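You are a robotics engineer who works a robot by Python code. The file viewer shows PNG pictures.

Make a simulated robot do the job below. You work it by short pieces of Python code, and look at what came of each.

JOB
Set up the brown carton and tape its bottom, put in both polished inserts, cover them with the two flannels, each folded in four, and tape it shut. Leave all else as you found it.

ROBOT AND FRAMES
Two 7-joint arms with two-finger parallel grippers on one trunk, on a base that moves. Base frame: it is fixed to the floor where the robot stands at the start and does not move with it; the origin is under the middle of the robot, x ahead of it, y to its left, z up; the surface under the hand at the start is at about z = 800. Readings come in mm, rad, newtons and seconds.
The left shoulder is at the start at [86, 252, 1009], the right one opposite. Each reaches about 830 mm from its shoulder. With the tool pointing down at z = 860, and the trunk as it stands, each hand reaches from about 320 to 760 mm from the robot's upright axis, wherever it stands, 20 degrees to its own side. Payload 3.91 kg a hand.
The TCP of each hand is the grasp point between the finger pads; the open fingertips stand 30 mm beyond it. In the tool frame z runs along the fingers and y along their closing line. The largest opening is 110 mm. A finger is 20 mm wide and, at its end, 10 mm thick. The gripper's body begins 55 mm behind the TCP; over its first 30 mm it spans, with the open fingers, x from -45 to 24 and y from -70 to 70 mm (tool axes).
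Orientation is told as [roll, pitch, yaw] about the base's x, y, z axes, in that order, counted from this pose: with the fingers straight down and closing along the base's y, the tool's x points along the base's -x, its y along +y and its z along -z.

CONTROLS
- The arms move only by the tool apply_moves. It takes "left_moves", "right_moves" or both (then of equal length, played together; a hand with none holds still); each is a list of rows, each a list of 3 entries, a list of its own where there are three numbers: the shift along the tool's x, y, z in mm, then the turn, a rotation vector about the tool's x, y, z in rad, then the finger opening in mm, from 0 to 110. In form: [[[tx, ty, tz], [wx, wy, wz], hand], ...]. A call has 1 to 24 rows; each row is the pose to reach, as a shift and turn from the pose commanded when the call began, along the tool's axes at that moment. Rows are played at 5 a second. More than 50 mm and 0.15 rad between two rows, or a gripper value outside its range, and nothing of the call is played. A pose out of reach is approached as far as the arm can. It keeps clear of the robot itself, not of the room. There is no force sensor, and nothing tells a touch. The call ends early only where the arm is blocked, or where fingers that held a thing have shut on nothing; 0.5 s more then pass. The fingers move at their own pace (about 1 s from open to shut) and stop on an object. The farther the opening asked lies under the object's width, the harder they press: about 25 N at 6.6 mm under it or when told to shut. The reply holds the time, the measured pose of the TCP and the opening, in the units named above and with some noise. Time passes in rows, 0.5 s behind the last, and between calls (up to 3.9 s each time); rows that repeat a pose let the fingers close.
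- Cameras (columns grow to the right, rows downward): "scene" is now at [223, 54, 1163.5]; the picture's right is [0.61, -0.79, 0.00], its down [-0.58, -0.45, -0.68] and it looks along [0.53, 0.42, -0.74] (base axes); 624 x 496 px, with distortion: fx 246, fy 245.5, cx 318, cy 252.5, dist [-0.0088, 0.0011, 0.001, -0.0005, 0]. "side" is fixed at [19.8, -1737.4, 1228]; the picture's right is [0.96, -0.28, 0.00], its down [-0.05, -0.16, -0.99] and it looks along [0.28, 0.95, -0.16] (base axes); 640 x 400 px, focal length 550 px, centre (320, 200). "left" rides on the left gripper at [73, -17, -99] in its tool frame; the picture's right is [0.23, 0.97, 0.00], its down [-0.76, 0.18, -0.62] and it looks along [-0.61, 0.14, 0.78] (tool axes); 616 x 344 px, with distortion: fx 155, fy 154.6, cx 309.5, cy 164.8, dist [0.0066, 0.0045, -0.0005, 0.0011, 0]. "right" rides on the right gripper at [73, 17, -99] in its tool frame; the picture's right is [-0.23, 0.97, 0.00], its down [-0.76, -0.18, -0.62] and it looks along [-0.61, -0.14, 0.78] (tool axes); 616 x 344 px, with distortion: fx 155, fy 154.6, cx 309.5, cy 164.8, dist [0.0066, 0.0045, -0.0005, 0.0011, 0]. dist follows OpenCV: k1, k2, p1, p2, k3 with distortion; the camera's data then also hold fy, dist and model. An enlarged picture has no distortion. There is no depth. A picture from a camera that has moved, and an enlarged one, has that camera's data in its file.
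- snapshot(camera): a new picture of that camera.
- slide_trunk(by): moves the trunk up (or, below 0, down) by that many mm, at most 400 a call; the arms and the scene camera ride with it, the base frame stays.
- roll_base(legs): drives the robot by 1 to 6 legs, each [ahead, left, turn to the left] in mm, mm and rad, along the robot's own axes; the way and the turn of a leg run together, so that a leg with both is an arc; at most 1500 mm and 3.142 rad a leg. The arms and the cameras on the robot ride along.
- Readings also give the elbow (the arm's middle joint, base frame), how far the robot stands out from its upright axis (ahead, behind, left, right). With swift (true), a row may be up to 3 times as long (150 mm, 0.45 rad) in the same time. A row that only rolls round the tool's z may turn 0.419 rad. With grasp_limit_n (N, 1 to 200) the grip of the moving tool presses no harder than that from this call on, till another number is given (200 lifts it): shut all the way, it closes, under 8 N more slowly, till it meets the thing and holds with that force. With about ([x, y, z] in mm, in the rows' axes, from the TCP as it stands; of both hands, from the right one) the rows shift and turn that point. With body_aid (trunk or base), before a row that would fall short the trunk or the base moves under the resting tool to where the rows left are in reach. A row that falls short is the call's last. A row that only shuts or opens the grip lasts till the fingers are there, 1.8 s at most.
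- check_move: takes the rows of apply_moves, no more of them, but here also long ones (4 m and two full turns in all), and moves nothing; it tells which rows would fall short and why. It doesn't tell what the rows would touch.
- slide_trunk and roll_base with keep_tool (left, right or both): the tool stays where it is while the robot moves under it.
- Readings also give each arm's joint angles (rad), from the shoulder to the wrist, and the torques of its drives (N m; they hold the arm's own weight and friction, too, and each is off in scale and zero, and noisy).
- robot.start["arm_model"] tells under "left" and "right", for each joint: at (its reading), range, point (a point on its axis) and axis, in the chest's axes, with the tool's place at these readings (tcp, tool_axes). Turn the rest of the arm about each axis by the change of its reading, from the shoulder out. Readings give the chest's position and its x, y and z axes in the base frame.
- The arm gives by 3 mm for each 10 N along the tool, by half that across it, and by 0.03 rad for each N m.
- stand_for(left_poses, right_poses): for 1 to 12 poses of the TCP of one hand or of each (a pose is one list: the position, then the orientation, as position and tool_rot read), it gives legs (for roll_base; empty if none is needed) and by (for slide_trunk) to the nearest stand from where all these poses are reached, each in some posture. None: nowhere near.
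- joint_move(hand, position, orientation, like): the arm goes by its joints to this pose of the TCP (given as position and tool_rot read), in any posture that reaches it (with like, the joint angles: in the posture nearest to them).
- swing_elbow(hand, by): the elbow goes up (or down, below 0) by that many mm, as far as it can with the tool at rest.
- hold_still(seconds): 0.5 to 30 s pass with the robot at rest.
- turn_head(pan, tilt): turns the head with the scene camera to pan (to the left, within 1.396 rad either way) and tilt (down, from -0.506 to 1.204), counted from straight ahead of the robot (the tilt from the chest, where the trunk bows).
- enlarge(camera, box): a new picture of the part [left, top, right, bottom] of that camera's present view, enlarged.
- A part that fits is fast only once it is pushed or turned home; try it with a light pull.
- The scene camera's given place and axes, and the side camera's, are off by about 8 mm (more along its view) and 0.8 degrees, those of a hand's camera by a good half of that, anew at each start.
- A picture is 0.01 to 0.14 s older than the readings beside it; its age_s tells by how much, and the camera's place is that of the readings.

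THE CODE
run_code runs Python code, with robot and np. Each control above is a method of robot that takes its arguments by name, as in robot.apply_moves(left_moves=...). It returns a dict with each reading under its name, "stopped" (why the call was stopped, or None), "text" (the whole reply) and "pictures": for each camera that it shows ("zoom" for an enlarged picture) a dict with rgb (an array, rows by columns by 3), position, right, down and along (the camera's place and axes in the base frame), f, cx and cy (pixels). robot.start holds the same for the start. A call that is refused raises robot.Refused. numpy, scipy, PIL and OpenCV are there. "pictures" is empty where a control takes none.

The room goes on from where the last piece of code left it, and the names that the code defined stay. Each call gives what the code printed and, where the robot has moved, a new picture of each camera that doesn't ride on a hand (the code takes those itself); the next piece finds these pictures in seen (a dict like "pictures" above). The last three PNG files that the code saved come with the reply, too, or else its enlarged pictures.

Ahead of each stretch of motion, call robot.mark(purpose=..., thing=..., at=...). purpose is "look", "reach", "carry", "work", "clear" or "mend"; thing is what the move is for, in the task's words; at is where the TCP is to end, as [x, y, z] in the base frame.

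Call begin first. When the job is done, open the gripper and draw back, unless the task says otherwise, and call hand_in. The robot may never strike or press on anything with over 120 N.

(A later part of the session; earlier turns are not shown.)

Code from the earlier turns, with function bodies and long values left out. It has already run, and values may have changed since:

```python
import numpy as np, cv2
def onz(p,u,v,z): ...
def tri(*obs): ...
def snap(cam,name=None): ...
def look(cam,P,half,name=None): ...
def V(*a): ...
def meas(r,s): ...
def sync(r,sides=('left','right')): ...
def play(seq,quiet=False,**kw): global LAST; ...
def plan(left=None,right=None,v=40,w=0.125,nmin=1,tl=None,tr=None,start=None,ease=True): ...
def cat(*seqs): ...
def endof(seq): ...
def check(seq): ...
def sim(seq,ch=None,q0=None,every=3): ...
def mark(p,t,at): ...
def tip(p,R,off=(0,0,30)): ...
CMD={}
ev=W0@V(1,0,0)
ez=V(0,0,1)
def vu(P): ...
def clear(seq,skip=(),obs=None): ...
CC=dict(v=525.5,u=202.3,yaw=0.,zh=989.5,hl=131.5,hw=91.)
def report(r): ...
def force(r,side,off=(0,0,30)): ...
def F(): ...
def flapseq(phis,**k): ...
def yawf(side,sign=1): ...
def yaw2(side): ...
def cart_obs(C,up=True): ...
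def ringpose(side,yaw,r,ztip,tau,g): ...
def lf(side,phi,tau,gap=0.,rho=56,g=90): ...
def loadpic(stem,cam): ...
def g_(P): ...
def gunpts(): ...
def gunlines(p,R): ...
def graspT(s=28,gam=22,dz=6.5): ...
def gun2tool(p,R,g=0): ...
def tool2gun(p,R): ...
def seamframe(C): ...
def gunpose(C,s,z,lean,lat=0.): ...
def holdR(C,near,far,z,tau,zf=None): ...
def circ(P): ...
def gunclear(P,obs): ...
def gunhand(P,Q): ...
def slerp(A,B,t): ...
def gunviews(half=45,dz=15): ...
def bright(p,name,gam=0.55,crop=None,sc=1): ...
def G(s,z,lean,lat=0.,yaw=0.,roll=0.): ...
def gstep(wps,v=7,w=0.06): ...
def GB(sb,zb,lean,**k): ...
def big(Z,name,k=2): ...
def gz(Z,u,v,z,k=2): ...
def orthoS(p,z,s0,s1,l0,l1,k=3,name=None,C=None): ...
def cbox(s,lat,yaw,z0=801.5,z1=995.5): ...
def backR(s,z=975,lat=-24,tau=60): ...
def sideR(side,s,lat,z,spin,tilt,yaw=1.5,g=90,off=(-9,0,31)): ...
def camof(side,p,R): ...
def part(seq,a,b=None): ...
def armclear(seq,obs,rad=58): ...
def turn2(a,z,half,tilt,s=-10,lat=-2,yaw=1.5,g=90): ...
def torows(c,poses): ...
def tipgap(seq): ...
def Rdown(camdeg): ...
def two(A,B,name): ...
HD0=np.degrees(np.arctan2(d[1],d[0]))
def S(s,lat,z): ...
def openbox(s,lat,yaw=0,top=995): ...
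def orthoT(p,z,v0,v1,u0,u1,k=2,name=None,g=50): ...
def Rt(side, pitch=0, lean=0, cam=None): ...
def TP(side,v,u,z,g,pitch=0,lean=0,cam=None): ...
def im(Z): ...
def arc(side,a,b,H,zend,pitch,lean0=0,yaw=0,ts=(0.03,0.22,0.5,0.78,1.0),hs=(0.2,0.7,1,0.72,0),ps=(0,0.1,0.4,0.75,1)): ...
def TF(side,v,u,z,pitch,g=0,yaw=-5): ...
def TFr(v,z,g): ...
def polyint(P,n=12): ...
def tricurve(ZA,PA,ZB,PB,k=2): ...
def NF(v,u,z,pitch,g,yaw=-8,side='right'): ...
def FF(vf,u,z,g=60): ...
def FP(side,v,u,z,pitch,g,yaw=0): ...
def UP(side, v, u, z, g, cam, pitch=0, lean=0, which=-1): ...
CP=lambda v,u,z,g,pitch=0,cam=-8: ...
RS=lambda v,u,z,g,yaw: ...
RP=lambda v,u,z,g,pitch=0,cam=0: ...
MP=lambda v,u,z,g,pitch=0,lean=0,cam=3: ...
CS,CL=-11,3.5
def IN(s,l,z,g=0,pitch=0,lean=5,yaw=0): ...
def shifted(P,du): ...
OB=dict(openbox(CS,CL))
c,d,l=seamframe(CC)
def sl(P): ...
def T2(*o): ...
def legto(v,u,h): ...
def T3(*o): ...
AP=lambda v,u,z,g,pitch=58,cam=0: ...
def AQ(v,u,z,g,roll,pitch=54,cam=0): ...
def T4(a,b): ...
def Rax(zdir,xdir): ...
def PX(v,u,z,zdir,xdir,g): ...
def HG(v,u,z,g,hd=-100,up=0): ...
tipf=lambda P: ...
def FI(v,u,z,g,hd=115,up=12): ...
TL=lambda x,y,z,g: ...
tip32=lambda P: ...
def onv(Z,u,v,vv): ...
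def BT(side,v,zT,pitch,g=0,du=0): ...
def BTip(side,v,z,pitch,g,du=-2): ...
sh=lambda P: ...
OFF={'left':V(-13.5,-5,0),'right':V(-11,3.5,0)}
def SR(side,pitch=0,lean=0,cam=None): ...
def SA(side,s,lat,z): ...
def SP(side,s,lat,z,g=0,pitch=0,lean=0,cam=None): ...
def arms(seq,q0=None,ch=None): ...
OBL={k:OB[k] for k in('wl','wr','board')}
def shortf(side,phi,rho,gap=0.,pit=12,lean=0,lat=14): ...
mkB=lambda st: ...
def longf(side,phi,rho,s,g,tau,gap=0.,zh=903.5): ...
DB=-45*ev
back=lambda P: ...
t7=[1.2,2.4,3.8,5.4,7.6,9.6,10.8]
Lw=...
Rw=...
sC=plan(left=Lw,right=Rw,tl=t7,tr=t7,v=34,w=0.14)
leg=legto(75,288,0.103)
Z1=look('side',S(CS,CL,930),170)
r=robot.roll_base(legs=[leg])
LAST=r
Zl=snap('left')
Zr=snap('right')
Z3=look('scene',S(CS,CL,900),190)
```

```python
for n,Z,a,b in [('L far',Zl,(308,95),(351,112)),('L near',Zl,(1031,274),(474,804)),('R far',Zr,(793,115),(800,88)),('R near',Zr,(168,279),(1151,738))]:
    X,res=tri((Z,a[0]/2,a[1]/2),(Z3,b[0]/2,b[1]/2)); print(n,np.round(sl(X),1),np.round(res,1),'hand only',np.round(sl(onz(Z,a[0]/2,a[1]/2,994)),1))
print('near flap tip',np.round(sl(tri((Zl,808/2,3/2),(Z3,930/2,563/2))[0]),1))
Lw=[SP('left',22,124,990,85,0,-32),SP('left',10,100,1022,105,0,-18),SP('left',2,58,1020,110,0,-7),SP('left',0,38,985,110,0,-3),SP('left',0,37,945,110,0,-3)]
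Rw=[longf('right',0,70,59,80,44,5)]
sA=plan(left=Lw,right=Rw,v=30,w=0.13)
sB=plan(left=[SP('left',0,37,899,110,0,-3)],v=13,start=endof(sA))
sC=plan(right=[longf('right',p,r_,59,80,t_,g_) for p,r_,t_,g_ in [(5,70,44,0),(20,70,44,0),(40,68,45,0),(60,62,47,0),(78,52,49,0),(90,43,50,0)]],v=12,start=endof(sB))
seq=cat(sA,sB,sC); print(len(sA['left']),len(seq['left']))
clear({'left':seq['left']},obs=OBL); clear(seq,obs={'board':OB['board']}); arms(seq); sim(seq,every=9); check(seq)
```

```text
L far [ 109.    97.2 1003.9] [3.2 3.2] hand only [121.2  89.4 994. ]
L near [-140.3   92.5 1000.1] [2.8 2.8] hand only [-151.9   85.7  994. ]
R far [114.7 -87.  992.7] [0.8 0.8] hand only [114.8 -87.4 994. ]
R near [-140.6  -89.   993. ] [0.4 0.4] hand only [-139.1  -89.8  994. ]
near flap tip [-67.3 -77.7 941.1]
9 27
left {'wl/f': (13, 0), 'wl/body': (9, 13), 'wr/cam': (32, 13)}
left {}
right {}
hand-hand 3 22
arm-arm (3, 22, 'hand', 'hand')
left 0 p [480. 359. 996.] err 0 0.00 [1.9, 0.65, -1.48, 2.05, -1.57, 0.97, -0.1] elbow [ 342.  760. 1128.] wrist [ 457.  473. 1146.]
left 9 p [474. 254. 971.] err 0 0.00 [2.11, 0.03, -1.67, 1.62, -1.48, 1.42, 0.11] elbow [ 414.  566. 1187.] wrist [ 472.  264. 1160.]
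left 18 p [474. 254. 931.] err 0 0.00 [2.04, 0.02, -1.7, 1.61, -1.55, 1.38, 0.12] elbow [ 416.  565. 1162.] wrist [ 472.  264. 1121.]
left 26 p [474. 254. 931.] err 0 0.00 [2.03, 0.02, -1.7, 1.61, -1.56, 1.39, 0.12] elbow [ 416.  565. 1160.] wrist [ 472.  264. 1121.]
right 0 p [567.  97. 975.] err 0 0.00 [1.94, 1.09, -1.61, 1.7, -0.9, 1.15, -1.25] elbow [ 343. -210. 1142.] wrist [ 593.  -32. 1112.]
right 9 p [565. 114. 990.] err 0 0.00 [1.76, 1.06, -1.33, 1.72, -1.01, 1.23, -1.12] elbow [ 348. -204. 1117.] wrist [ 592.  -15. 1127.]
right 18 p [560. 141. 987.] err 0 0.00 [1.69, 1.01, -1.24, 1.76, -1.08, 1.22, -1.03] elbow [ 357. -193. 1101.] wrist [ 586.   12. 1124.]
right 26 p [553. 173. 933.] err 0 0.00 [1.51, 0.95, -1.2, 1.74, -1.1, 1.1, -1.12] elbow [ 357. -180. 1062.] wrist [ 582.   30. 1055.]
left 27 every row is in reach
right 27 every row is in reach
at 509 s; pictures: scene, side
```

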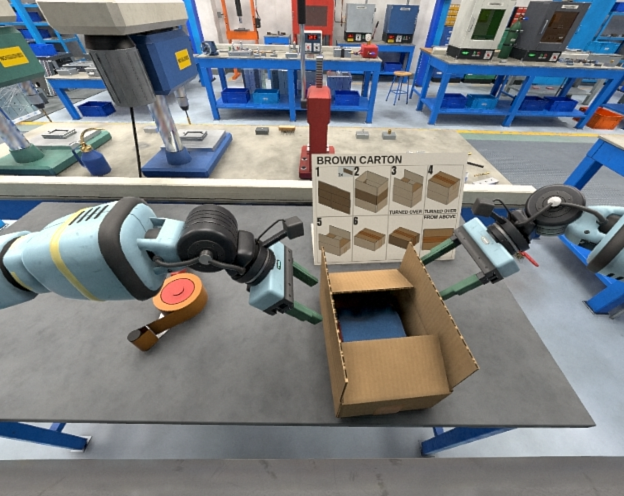

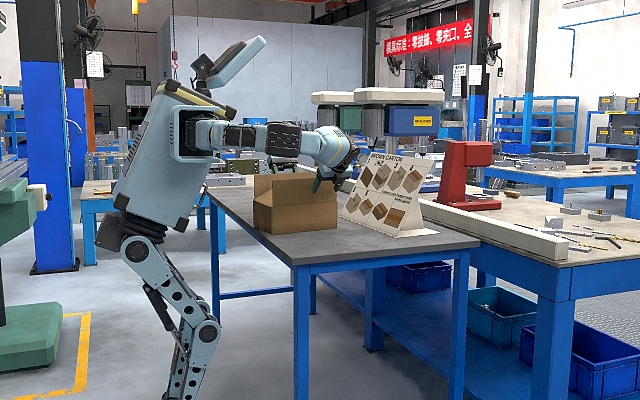

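```python
Rw=[longf('right',0,70,59,80,58,5)]
Lw=[SP('left',22,126,992,85,0,-32),SP('left',10,100,1022,105,0,-18),SP('left',2,58,1020,110,0,-7),SP('left',0,37,985,110,0,-3),SP('left',0,36,948,110,0,-3)]
sA=plan(left=Lw,right=Rw,v=30,w=0.13)
sB=plan(left=[SP('left',0,36,899,110,0,-3)],v=13,start=endof(sA))
RF=[(5,70,58,0),(20,70,60,0),(40,67,62,0),(60,60,62,0),(78,50,60,0),(90,43,56,0)]
sC=plan(right=[longf('right',p,r_,59,80,t_,g_) for p,r_,t_,g_ in RF],v=12,start=endof(sB))
seq=cat(sA,sB,sC)
clear({'left':seq['left']},obs=OBL); clear(seq,obs={'board':OB['board']}); arms(seq); check(seq)
mark('work','short top flaps',sB['left'][-1][0])
r=play(cat(sA,sB)); F()
Zl=snap('left'); Zr=snap('right'); big(Zl,'a.png'); big(Zr,'b.png')
Z1=look('side',S(CS,CL,930),170); big(Z1,'c.png')
```

```text
left {'wl/f': (14, 0), 'wl/body': (10, 13), 'wr/cam': (32, 13)}
left {}
right {}
hand-hand 14 25
arm-arm (16, 25, 'hand', 'hand')
left 26 every row is in reach
right 26 every row is in reach
rows 14
left at [473.4 252.6 932.9] gap 108.8 dev [-1.  -0.4  1.4] rotdev [3.3 0.7 3.2] q [2.06, 0.01, -1.74, 1.61, -1.52, 1.36, 0.12]
right at [564.3 111.8 983.1] gap 78.2 dev [-1.7  0.6  0.5] rotdev [-2.5 -4.3 -1.1] q [1.85, 1.1, -1.57, 1.66, -0.65, 1.1, -1.44]
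F ('left', array([-0.1, -0.1,  1.5])) ('right', array([ 0.1, -3.6,  1.8]))
at 513 s; pictures: scene, side, a.png, b.png, c.png
```

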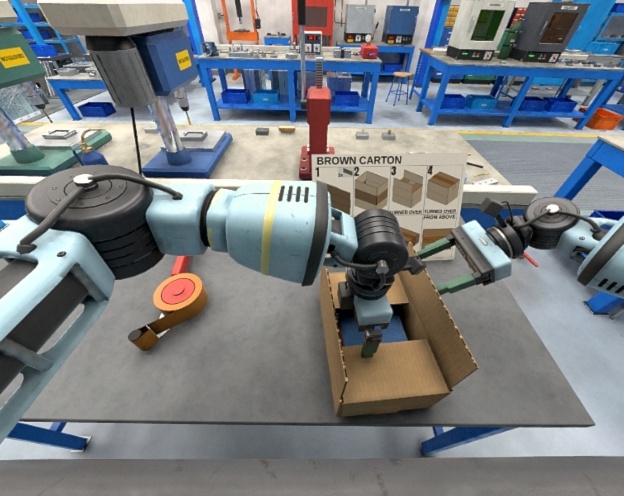

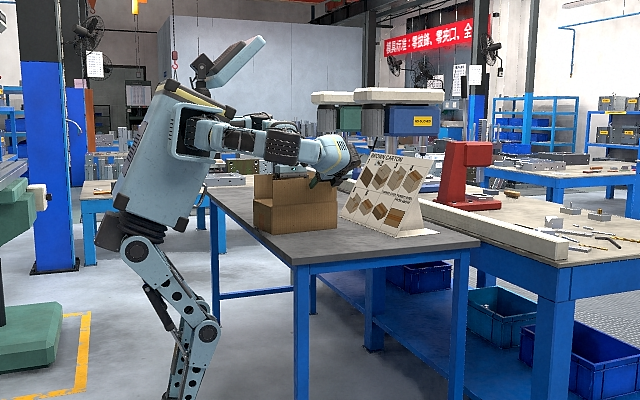

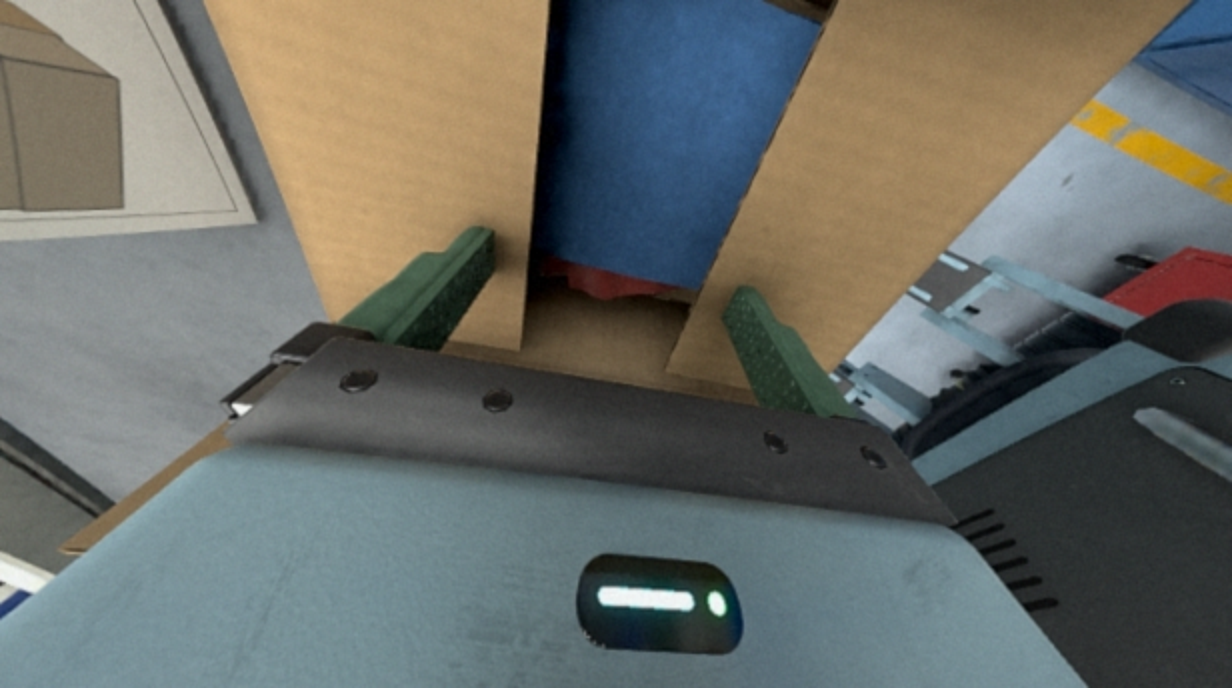

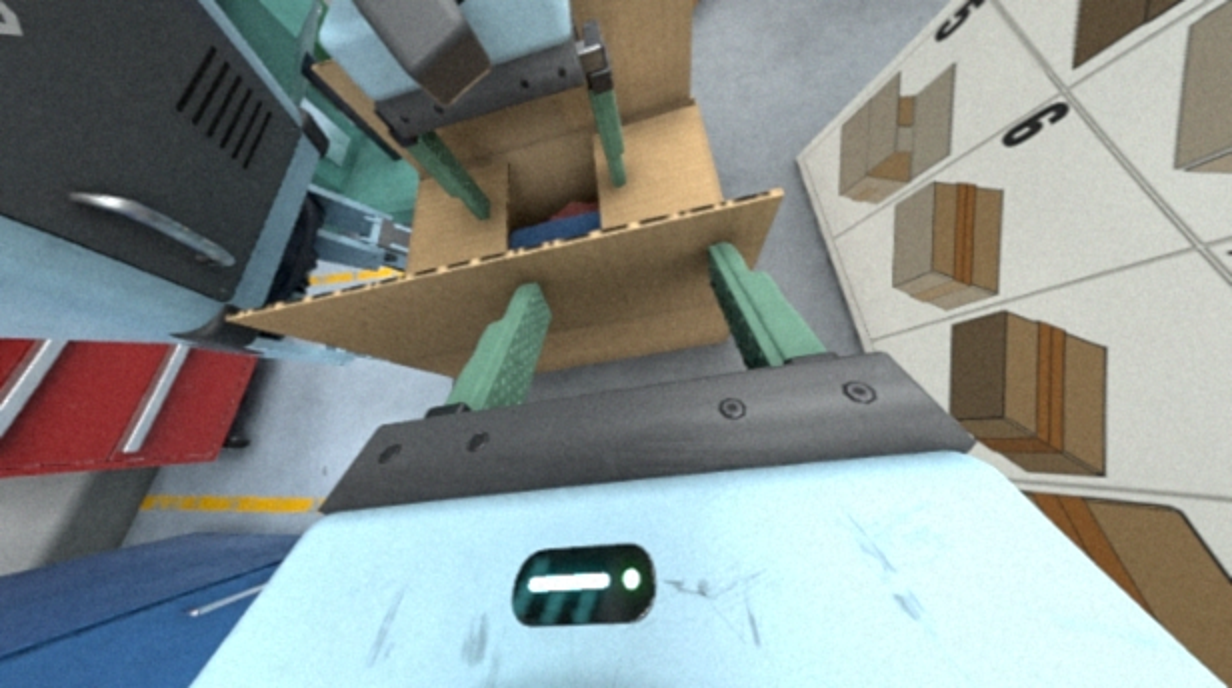

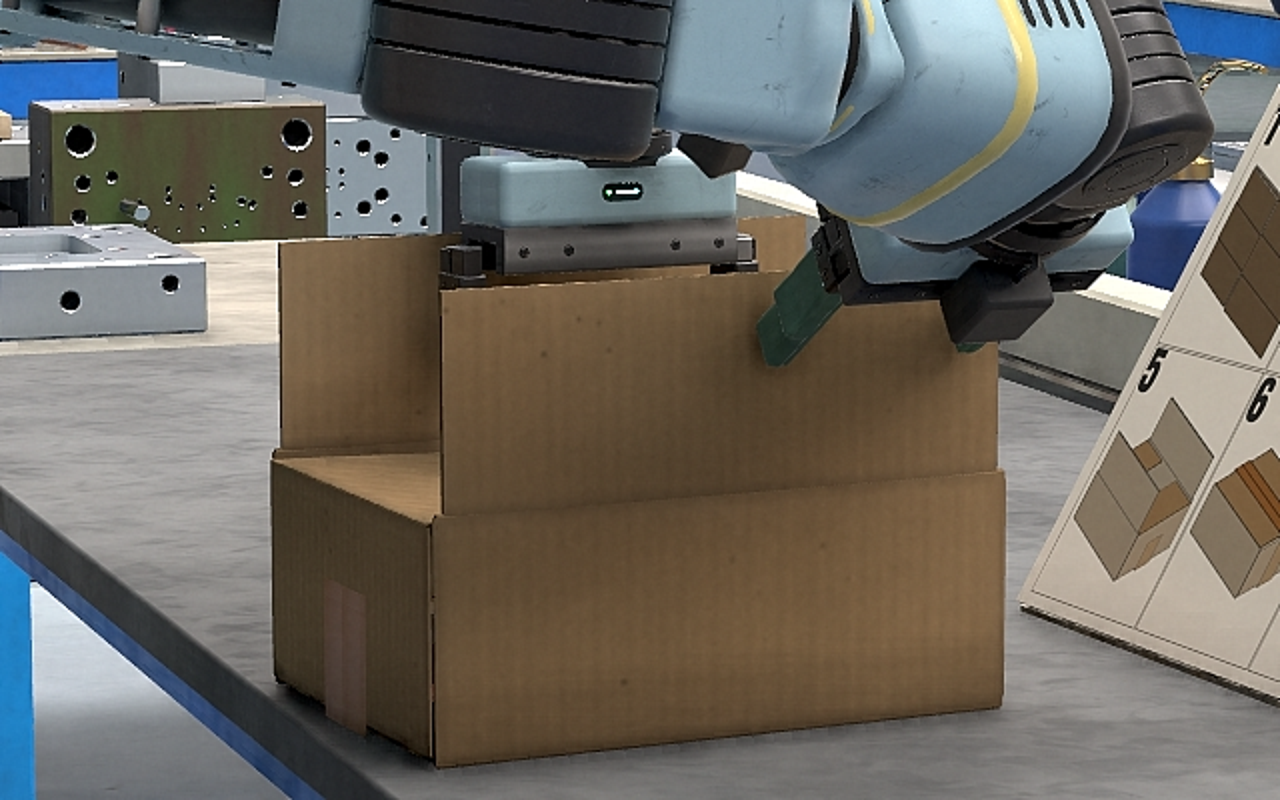

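```python
OFF['right']=V(-12.5,2.5,0)
RF=[(5,70,58,0),(20,70,60,0),(40,67,62,0),(60,60,62,0),(78,50,61,0),(90,43,58,-1)]
sC=plan(right=[longf('right',p,r_,59,80,t_,g_) for p,r_,t_,g_ in RF],v=12)
mark('work','right long top flap',sC['right'][-1][0])
r=play(sC); F()
Zl=snap('left'); Zr=snap('right'); big(Zl,'a.png'); big(Zr,'b.png')
Z1=look('side',S(CS,CL,930),170); big(Z1,'c.png')
```

```text
rows 11
left at [473.3 253.3 932.4] gap 109.0 dev [-1.1  0.3  0.9] rotdev [ 2.5 -0.5  4.3] q [2.06, 0.01, -1.74, 1.61, -1.52, 1.36, 0.12]
right at [552.7 168.3 935.1] gap 81.0 dev [-0.2  0.   6.3] rotdev [ 6.1  3.9 -0.9] q [1.77, 1.0, -1.61, 1.69, -0.69, 0.93, -1.43]
F ('left', array([1.1, 0.1, 1.3])) ('right', array([ 0.3, -5.3, 12.9]))
at 515 s; pictures: scene, side, a.png, b.png, c.png
```

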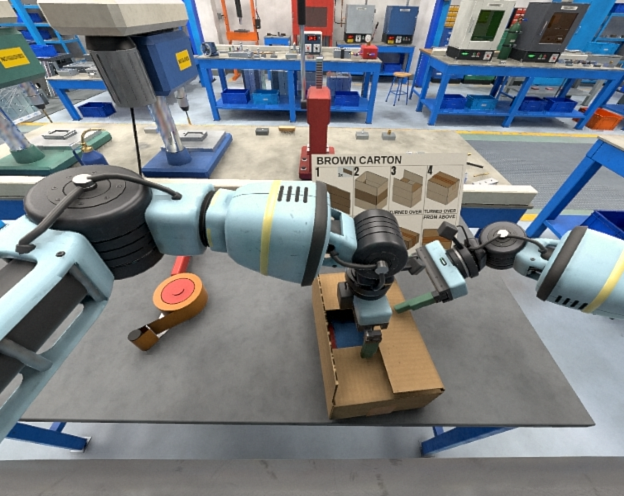

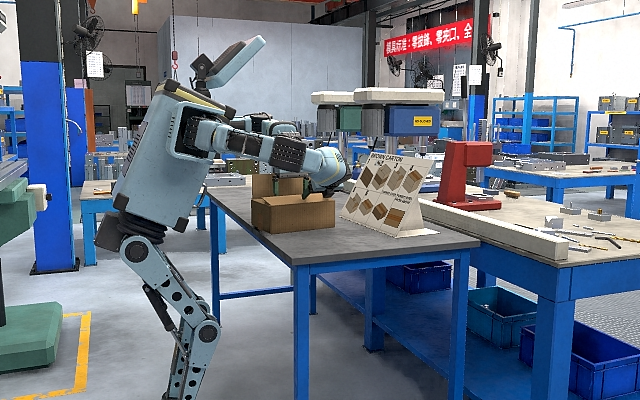

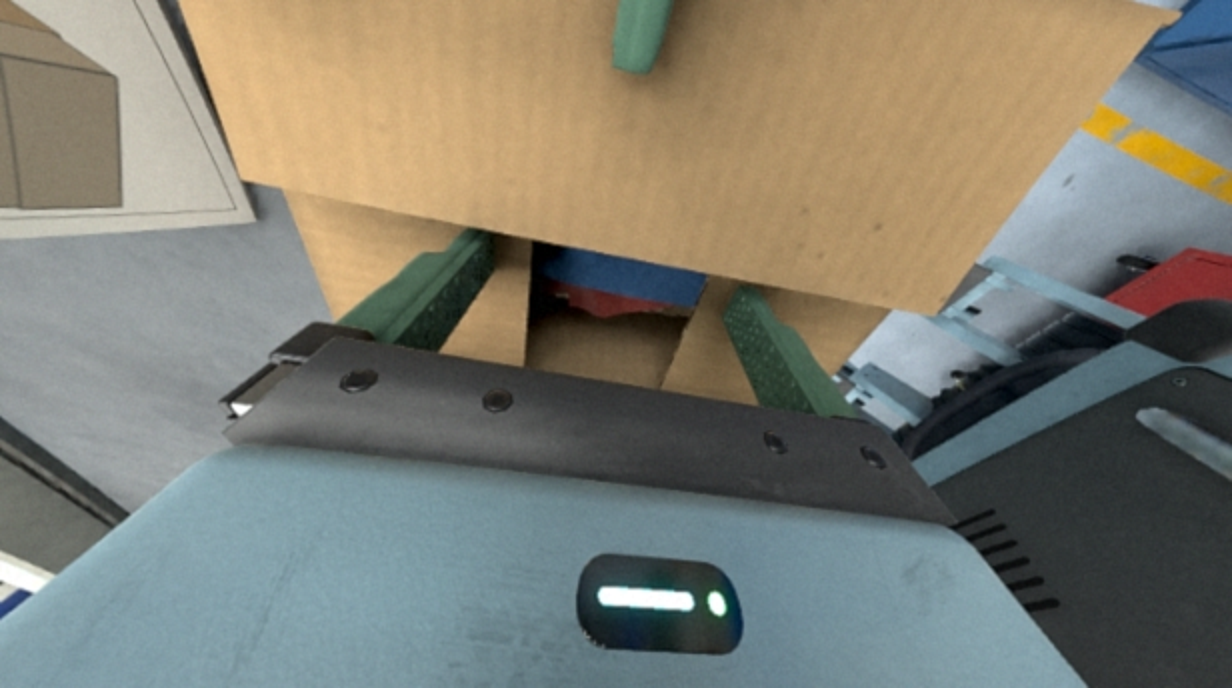

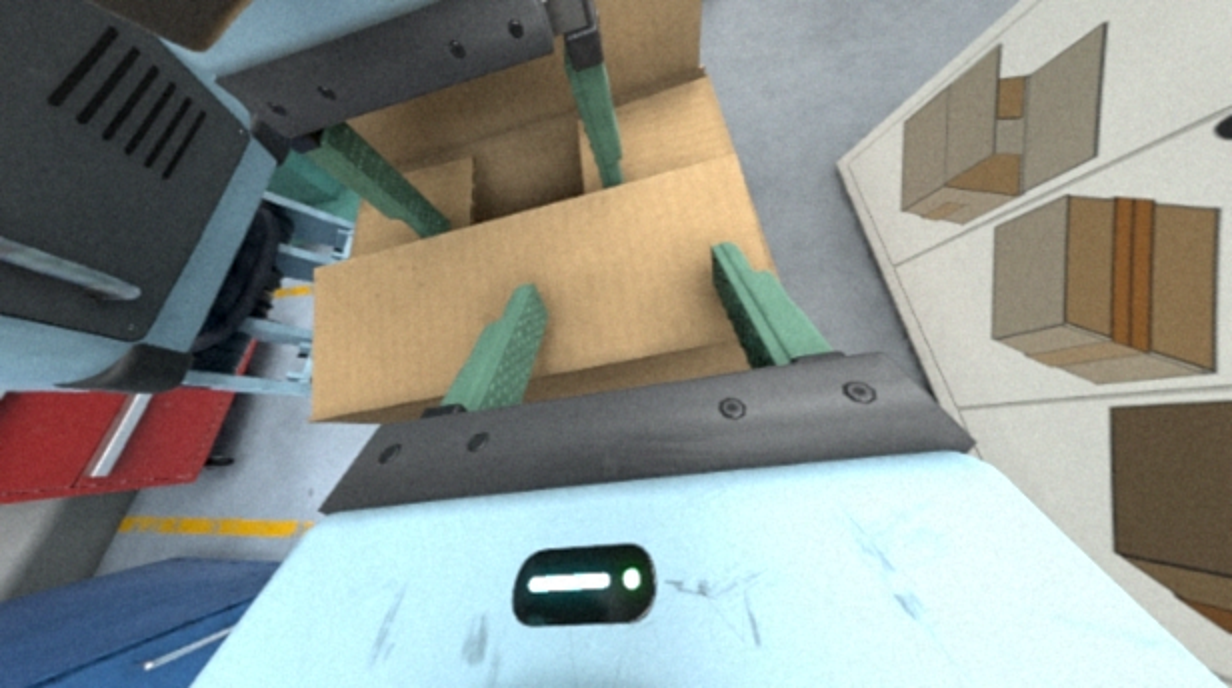

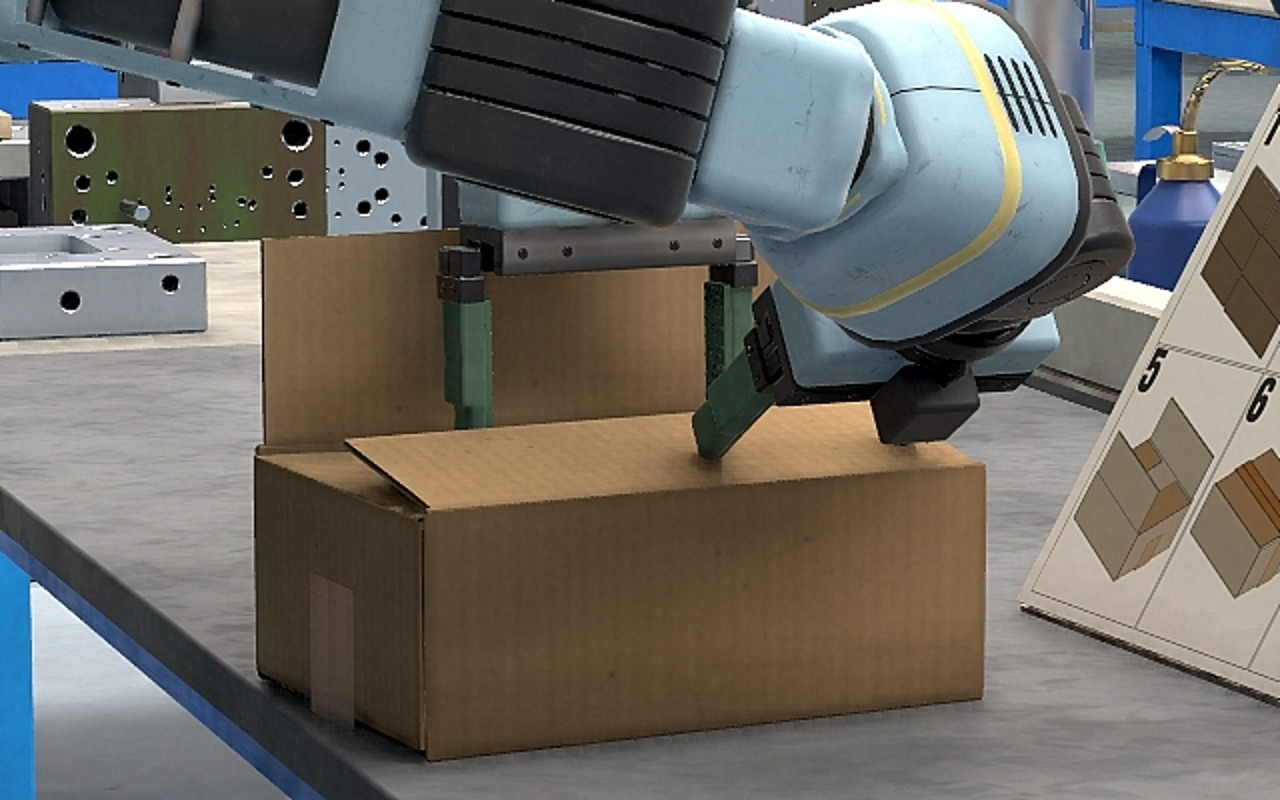

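```python
Z3=look('scene',S(CS,CL,880),190); big(Z3,'c.png')
Z2=look('right',S(CS,CL+20,905),150); big(Z2,'b.png')
# side: bottom corners of the right wall, before (433,767),(1003,707) and now
for n,px in [('NR bottom',(428,760)),('FR bottom',(983,698)),('NL bottom',(258,677))]:
    print(n,np.round(sl(onz(Z1,px[0]/2,px[1]/2,801.5)),1))
for n,px in [('NR bottom0',(437,767)),('FR bottom0',(1003,707)),('NL bottom0',(275,680))]:
    print(n,np.round(sl(onz(Z1,px[0]/2,px[1]/2,801.5)),1))
for n,px in [('flap far tip',(736,153)),('flap near tip',(314,268)),('near hinge',(311,419)),('left far hinge',(703,72)),('left near hinge',(360,205))]:
    print(n,[np.round(sl(onz(Zr,px[0]/2,px[1]/2,z)),1) for z in (904,920)])
```

```text
NR bottom [-140.6  -67.9  801.5]
FR bottom [118.7 -63.2 801.5]
NL bottom [-143.7  119.4  801.5]
NR bottom0 [-142.3  -81.4  801.5]
FR bottom0 [117.4 -83.3 801.5]
NL bottom0 [-139.4  110.   801.5]
flap far tip [array([120.2,  37.2, 904. ]), array([114. ,  20.8, 920. ])]
flap near tip [array([-165.7,   27.6,  904. ]), array([-140.3,   12.3,  920. ])]
near hinge [array([-138.7,  -77.2,  904. ]), array([-116.3,  -81. ,  920. ])]
left far hinge [array([116.3, 110.3, 904. ]), array([110.5,  85.8, 920. ])]
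left near hinge [array([-138.7,   75.1,  904. ]), array([-116.2,   54.5,  920. ])]
at 515 s; pictures: c.png, b.png
```

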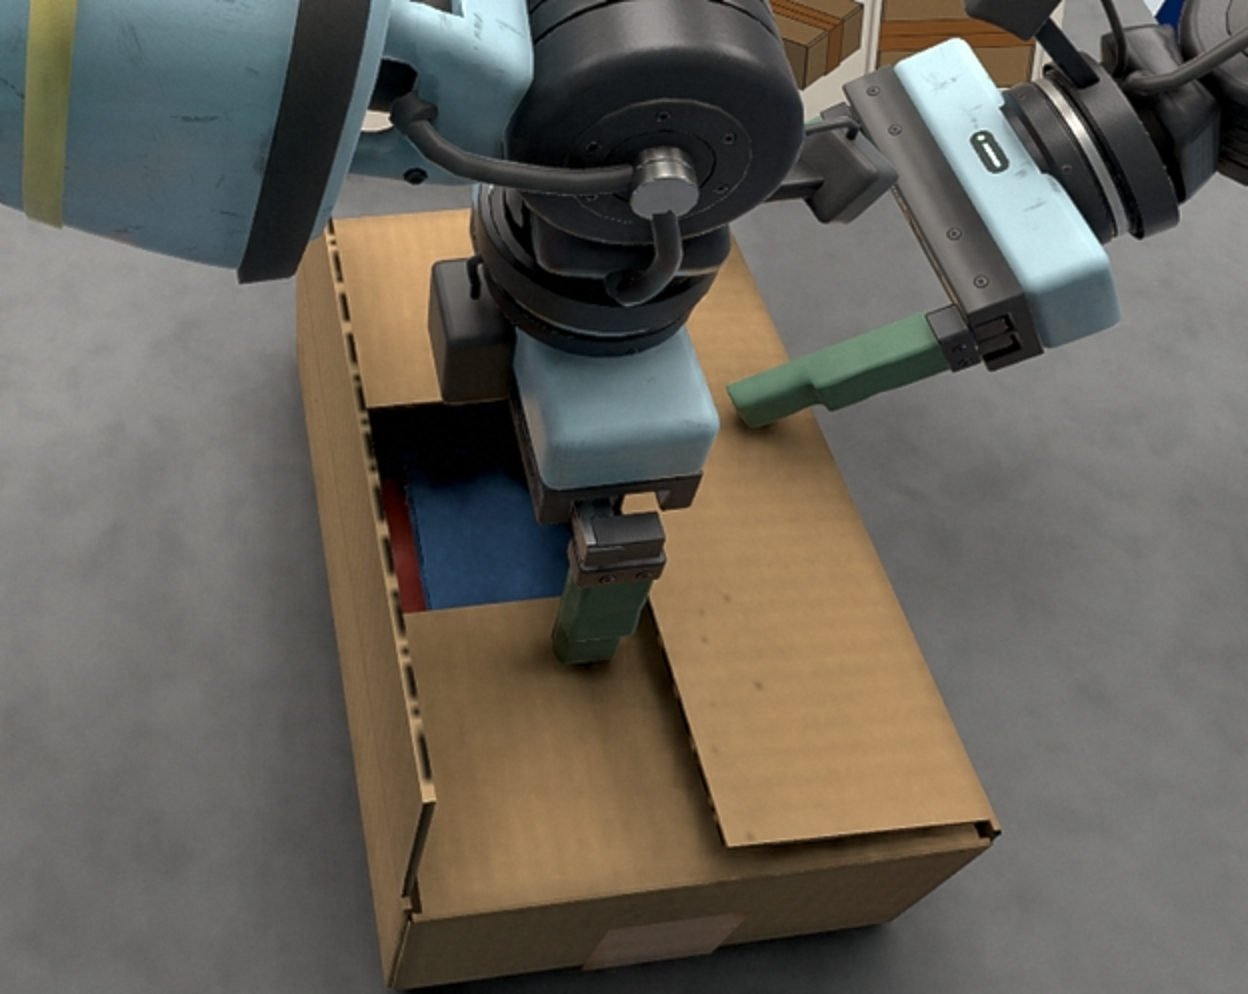

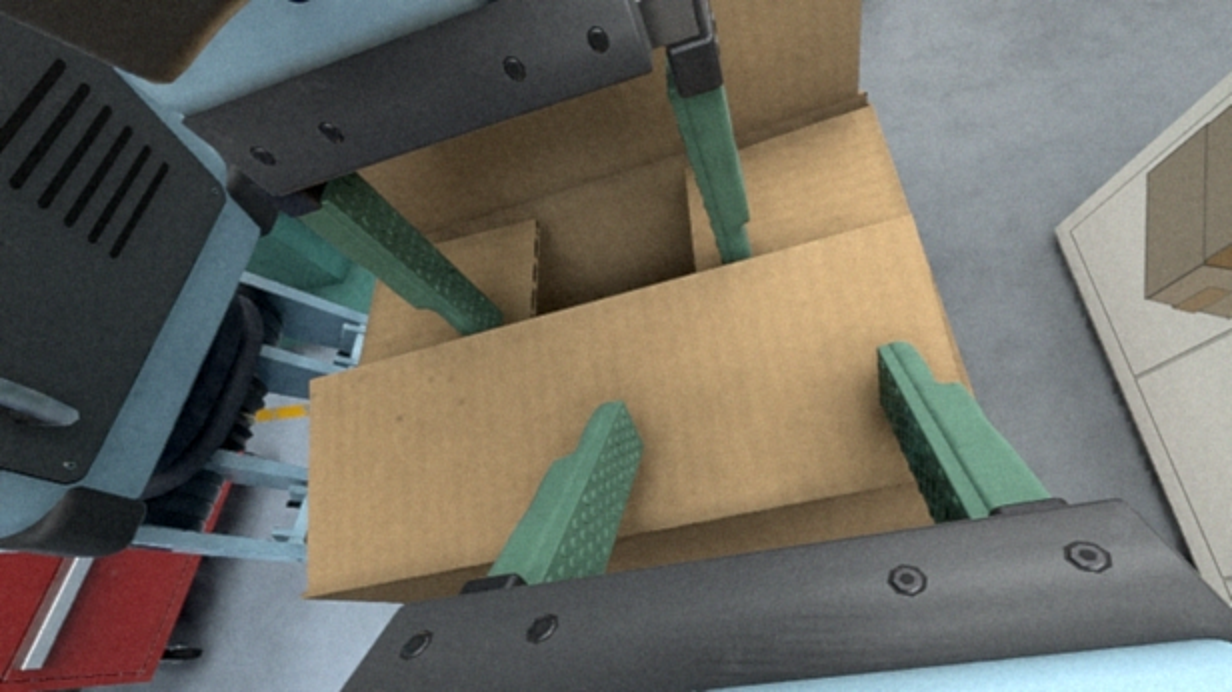

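```python
for n,px,z in [('NL',(408,918),901),('NR',(996,841),901),('FL',(333,219),902),('R hinge far',(735,243),905),('R hinge near',(992,820),905),('flap tip near',(728,846),920),('L flap top near',(429,800),994),('L flap top mid',(338,262),994)]:
    print(n,np.round(sl(onz(Z3,px[0]/2,px[1]/2,z)),1))
for n,px,z in [('R hinge near',(305,597),905),('R hinge far',(910,484),905),('FL',(868,100),902),('tip far',(910,214),920),('tip near',(311,380),920)]:
    print('r',n,np.round(sl(onz(Z2,px[0]/2,px[1]/2,z)),1))
p,R=meas(LAST,'right')
for sg in(-1,1): print('finger',np.round(sl(p+R@V(-9,sg*45,31.5)),1))
```

```text
NL [-147.   108.2  901. ]
NR [-144.4  -74.3  901. ]
FL [117.8 103.1 902. ]
R hinge far [ 86.5 -66.6 905. ]
R hinge near [-139.6  -73.8  905. ]
flap tip near [-142.1   14.1  920. ]
L flap top near [-142.2  107.5  994. ]
L flap top mid [ 24.3 112.3 994. ]
r R hinge near [-137.5  -77.9  905. ]
r R hinge far [ 93.6 -72.1 905. ]
r FL [118.5 112.6 902. ]
r tip far [113.4  21.3 920. ]
r tip near [-139.6   12.1  920. ]
finger [  1.3 -43.8 911. ]
finger [ 91.3 -43.8 910.8]
at 515 s; pictures: none, as the robot has not moved
```

```python
CC_old=dict(CC); cen=vu(S(-13,18,0)); CC=dict(CC,v=cen[0],u=cen[1],yaw=CC['yaw']+1.6); c,d,l=seamframe(CC); HD0=HD0+1.6
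CS,CL=0,0; OFF={'left':V(-2,-7.5,0),'right':V(0,0,0)}
OB.update(openbox(0,0)); OBL={k:OB[k] for k in('wl','board')}
print(CC)
pR=[CMD['right'][0]-ez*6.5,CMD['right'][1],80]
Lw=[SP('left',-1,22,945,108,0,-4),SP('left',-3,32,990,100,0,-7),SP('left',-6,62,1020,88,0,-16),SP('left',-8,105,1018,76,0,-32),longf('left',0,82,-10,70,45,18),longf('left',0,56,-10,70,50,8)]
sA=plan(left=Lw,right=[pR]*6,v=30,w=0.13,tl=[1.4,2.8,4.2,5.6,7,8],tr=[1.4,2.8,4.2,5.6,7,8])
LF=[(5,54),(20,53),(40,52),(60,51),(78,50),(90,50)]
mkL=lambda st:plan(left=[longf('left',p,r_,-10,70,52,-4.5*p/90) for p,r_ in LF],v=11,start=st)
sB=mkL(endof(sA)); seq=cat(sA,sB)
print(np.round(sl(tip32(CMD['left']))-OFF['left']))
clear(sA,obs=OBL); arms(seq); check(seq)
mark('reach','left long top flap',Lw[-1][0])
r=play(sA); F()
Zl=snap('left'); Zr=snap('right'); big(Zl,'a.png'); big(Zr,'b.png')
Z3=look('scene',S(CS,CL,880),190); big(Z3,'c.png')
```

```text
{'v': np.float64(498.8044315906148), 'u': np.float64(190.9023728085443), 'yaw': np.float64(97.51507962928385), 'zh': 990.0, 'hl': 130.5, 'hw': 91.0}
[  2.  21. 899.]
left {'wl/f': (1, 10), 'wl/body': (26, 0)}
right {}
hand-hand 15 0
arm-arm (18, 0, 'hand', 'hand')
left 21 every row is in reach
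right 21 every row is in reach
rows 11
left at [436.3 354.1 974.1] gap 76.0 dev [-2.1 -0.6  1.2] rotdev [ 2.6 -4.  -2.3] q [1.78, 0.78, -1.52, 2.24, -1.79, 0.71, 0.02]
right at [552.2 170.  930.1] gap 81.0 dev [-0.7  1.7  7.8] rotdev [15.6  2.1  2.1] q [1.75, 0.99, -1.61, 1.69, -0.68, 0.92, -1.44]
F ('left', array([-1.6,  2. ,  1.7])) ('right', array([-0.2, -2.9, 15.9]))
at 518 s; pictures: scene, side, a.png, b.png, c.png
```

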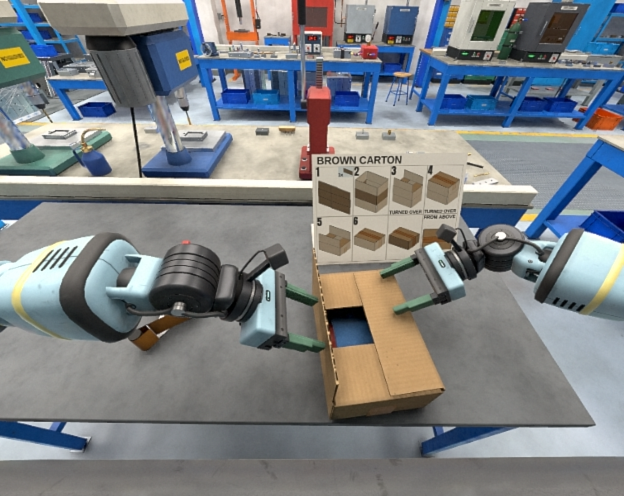

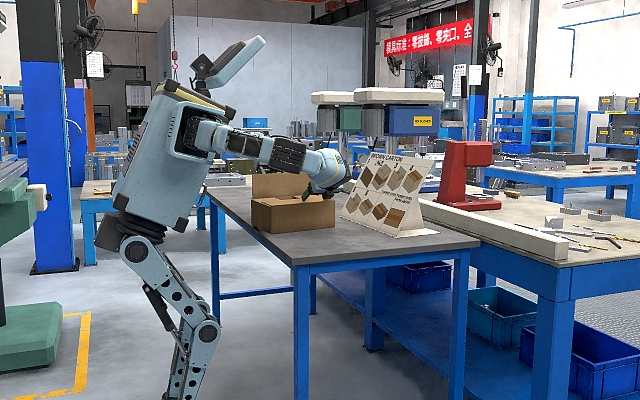

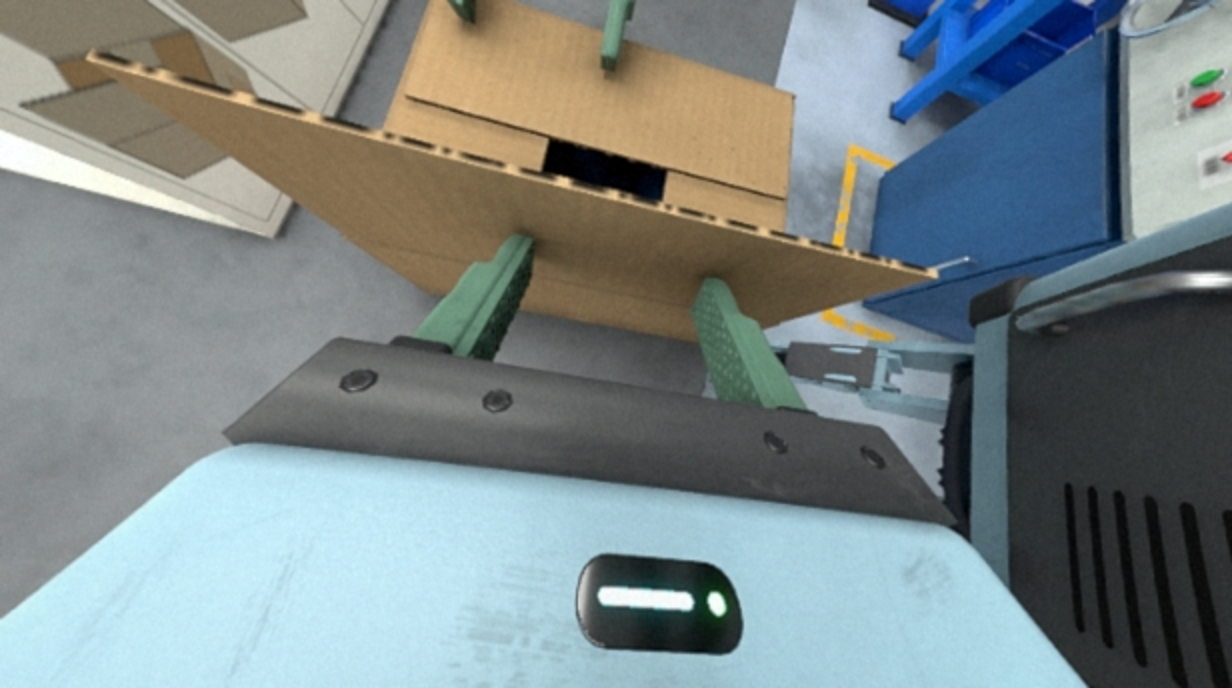

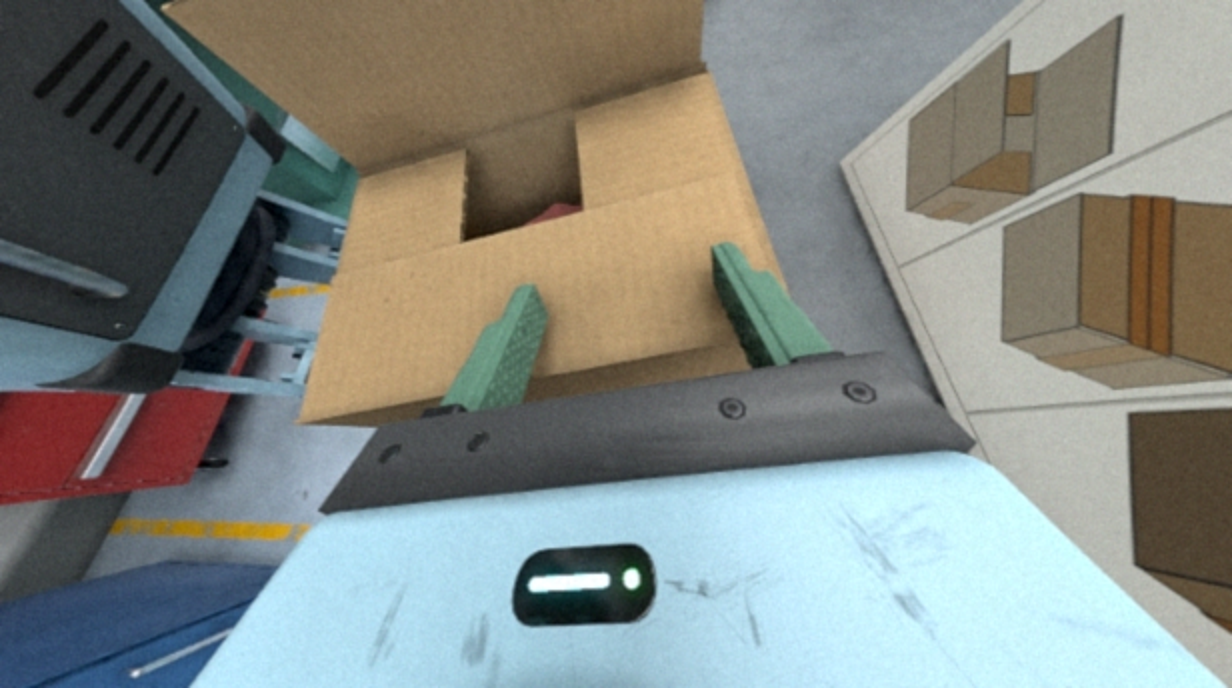

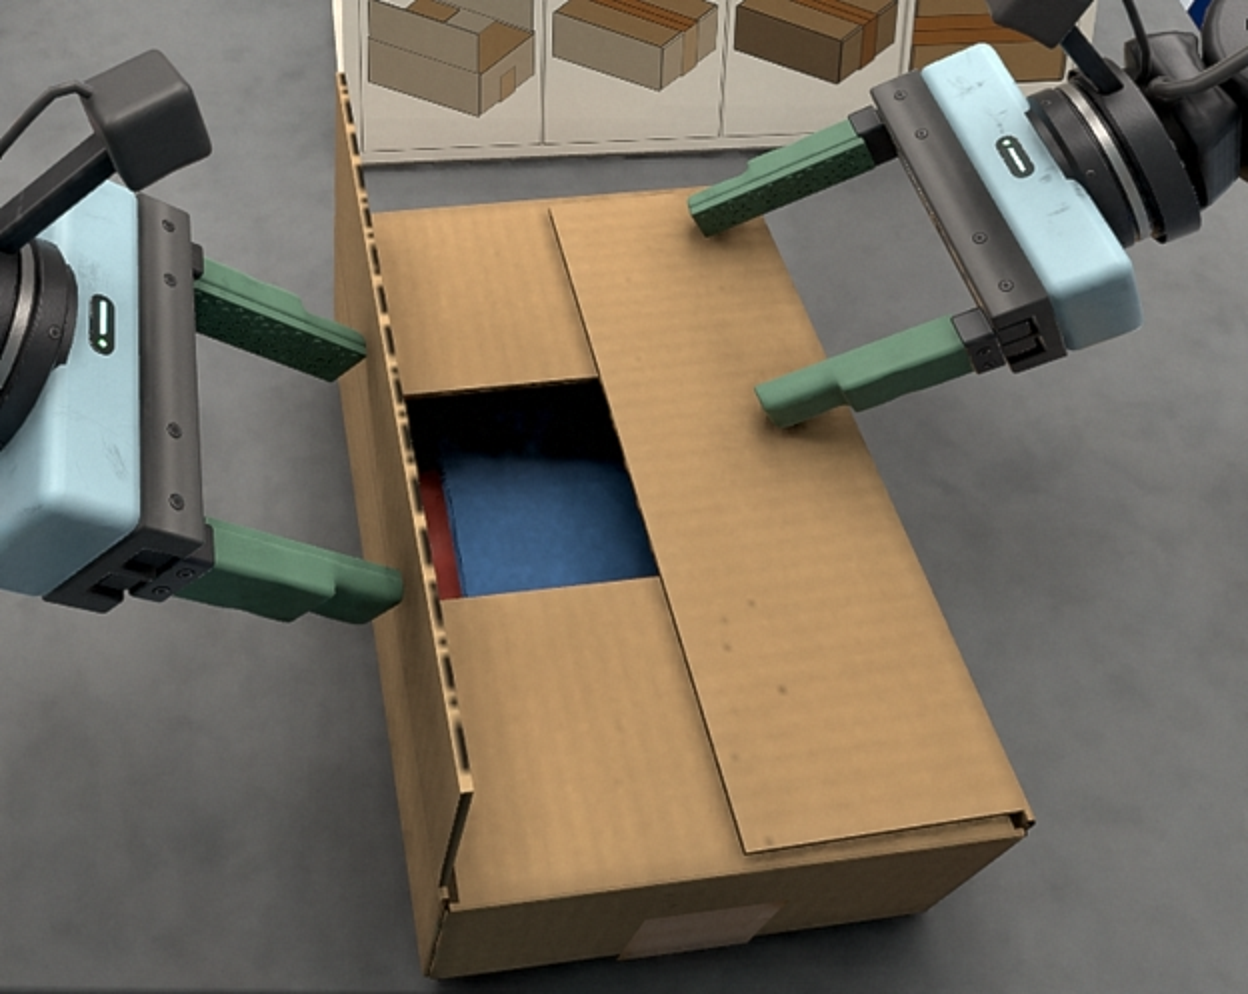

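```python
for n,px,z in [('seam far',(406,96),905),('seam near',(784,197),905),('R hinge near',(794,95),905),('L top far',(91,55),995),('L top near',(935,273),995)]:
    print(n,np.round(sl(onz(Zl,px[0]/2,px[1]/2,z)),1))
for n,px,z in [('seam far',(550,210),906),('seam near',(746,851),906)]:
    print('scene',n,np.round(sl(onz(Z3,px[0]/2,px[1]/2,z)),1))
sB=mkL(CMD)
mark('work','left long top flap',sB['left'][-1][0])
r=play(sB); F()
Zl=snap('left'); Zr=snap('right'); big(Zl,'a.png'); 
Z1=look('side',S(CS,CL,900),130); big(Z1,'b.png')
Z3=look('scene',S(CS,CL,880),190); big(Z3,'c.png')
```

```text
seam far [128.4  -7.3 905. ]
seam near [-132.9  -11.   905. ]
R hinge near [-136.9 -106.   905. ]
L top far [135.3  87.3 995. ]
L top near [-133.7   85.3  995. ]
scene seam far [121.8   3.8 906. ]
scene seam near [-129.3    1.9  906. ]
rows 10
left at [452.6 285.  936.6] gap 70.0 dev [-1.9 -0.9  9.1] rotdev [-15.1 -12.1  -3.6] q [1.67, 0.56, -1.55, 2.09, -2.0, 0.65, 0.13]
right at [551.4 169.6 930. ] gap 81.0 dev [-1.5  1.3  7.7] rotdev [15.6  2.1  2.1] q [1.75, 0.99, -1.61, 1.69, -0.68, 0.92, -1.45]
F ('left', array([-1.9,  2.4, 16.7])) ('right', array([ 0.5, -2.2, 15.6]))
at 520 s; pictures: scene, side, a.png, b.png, c.png
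```

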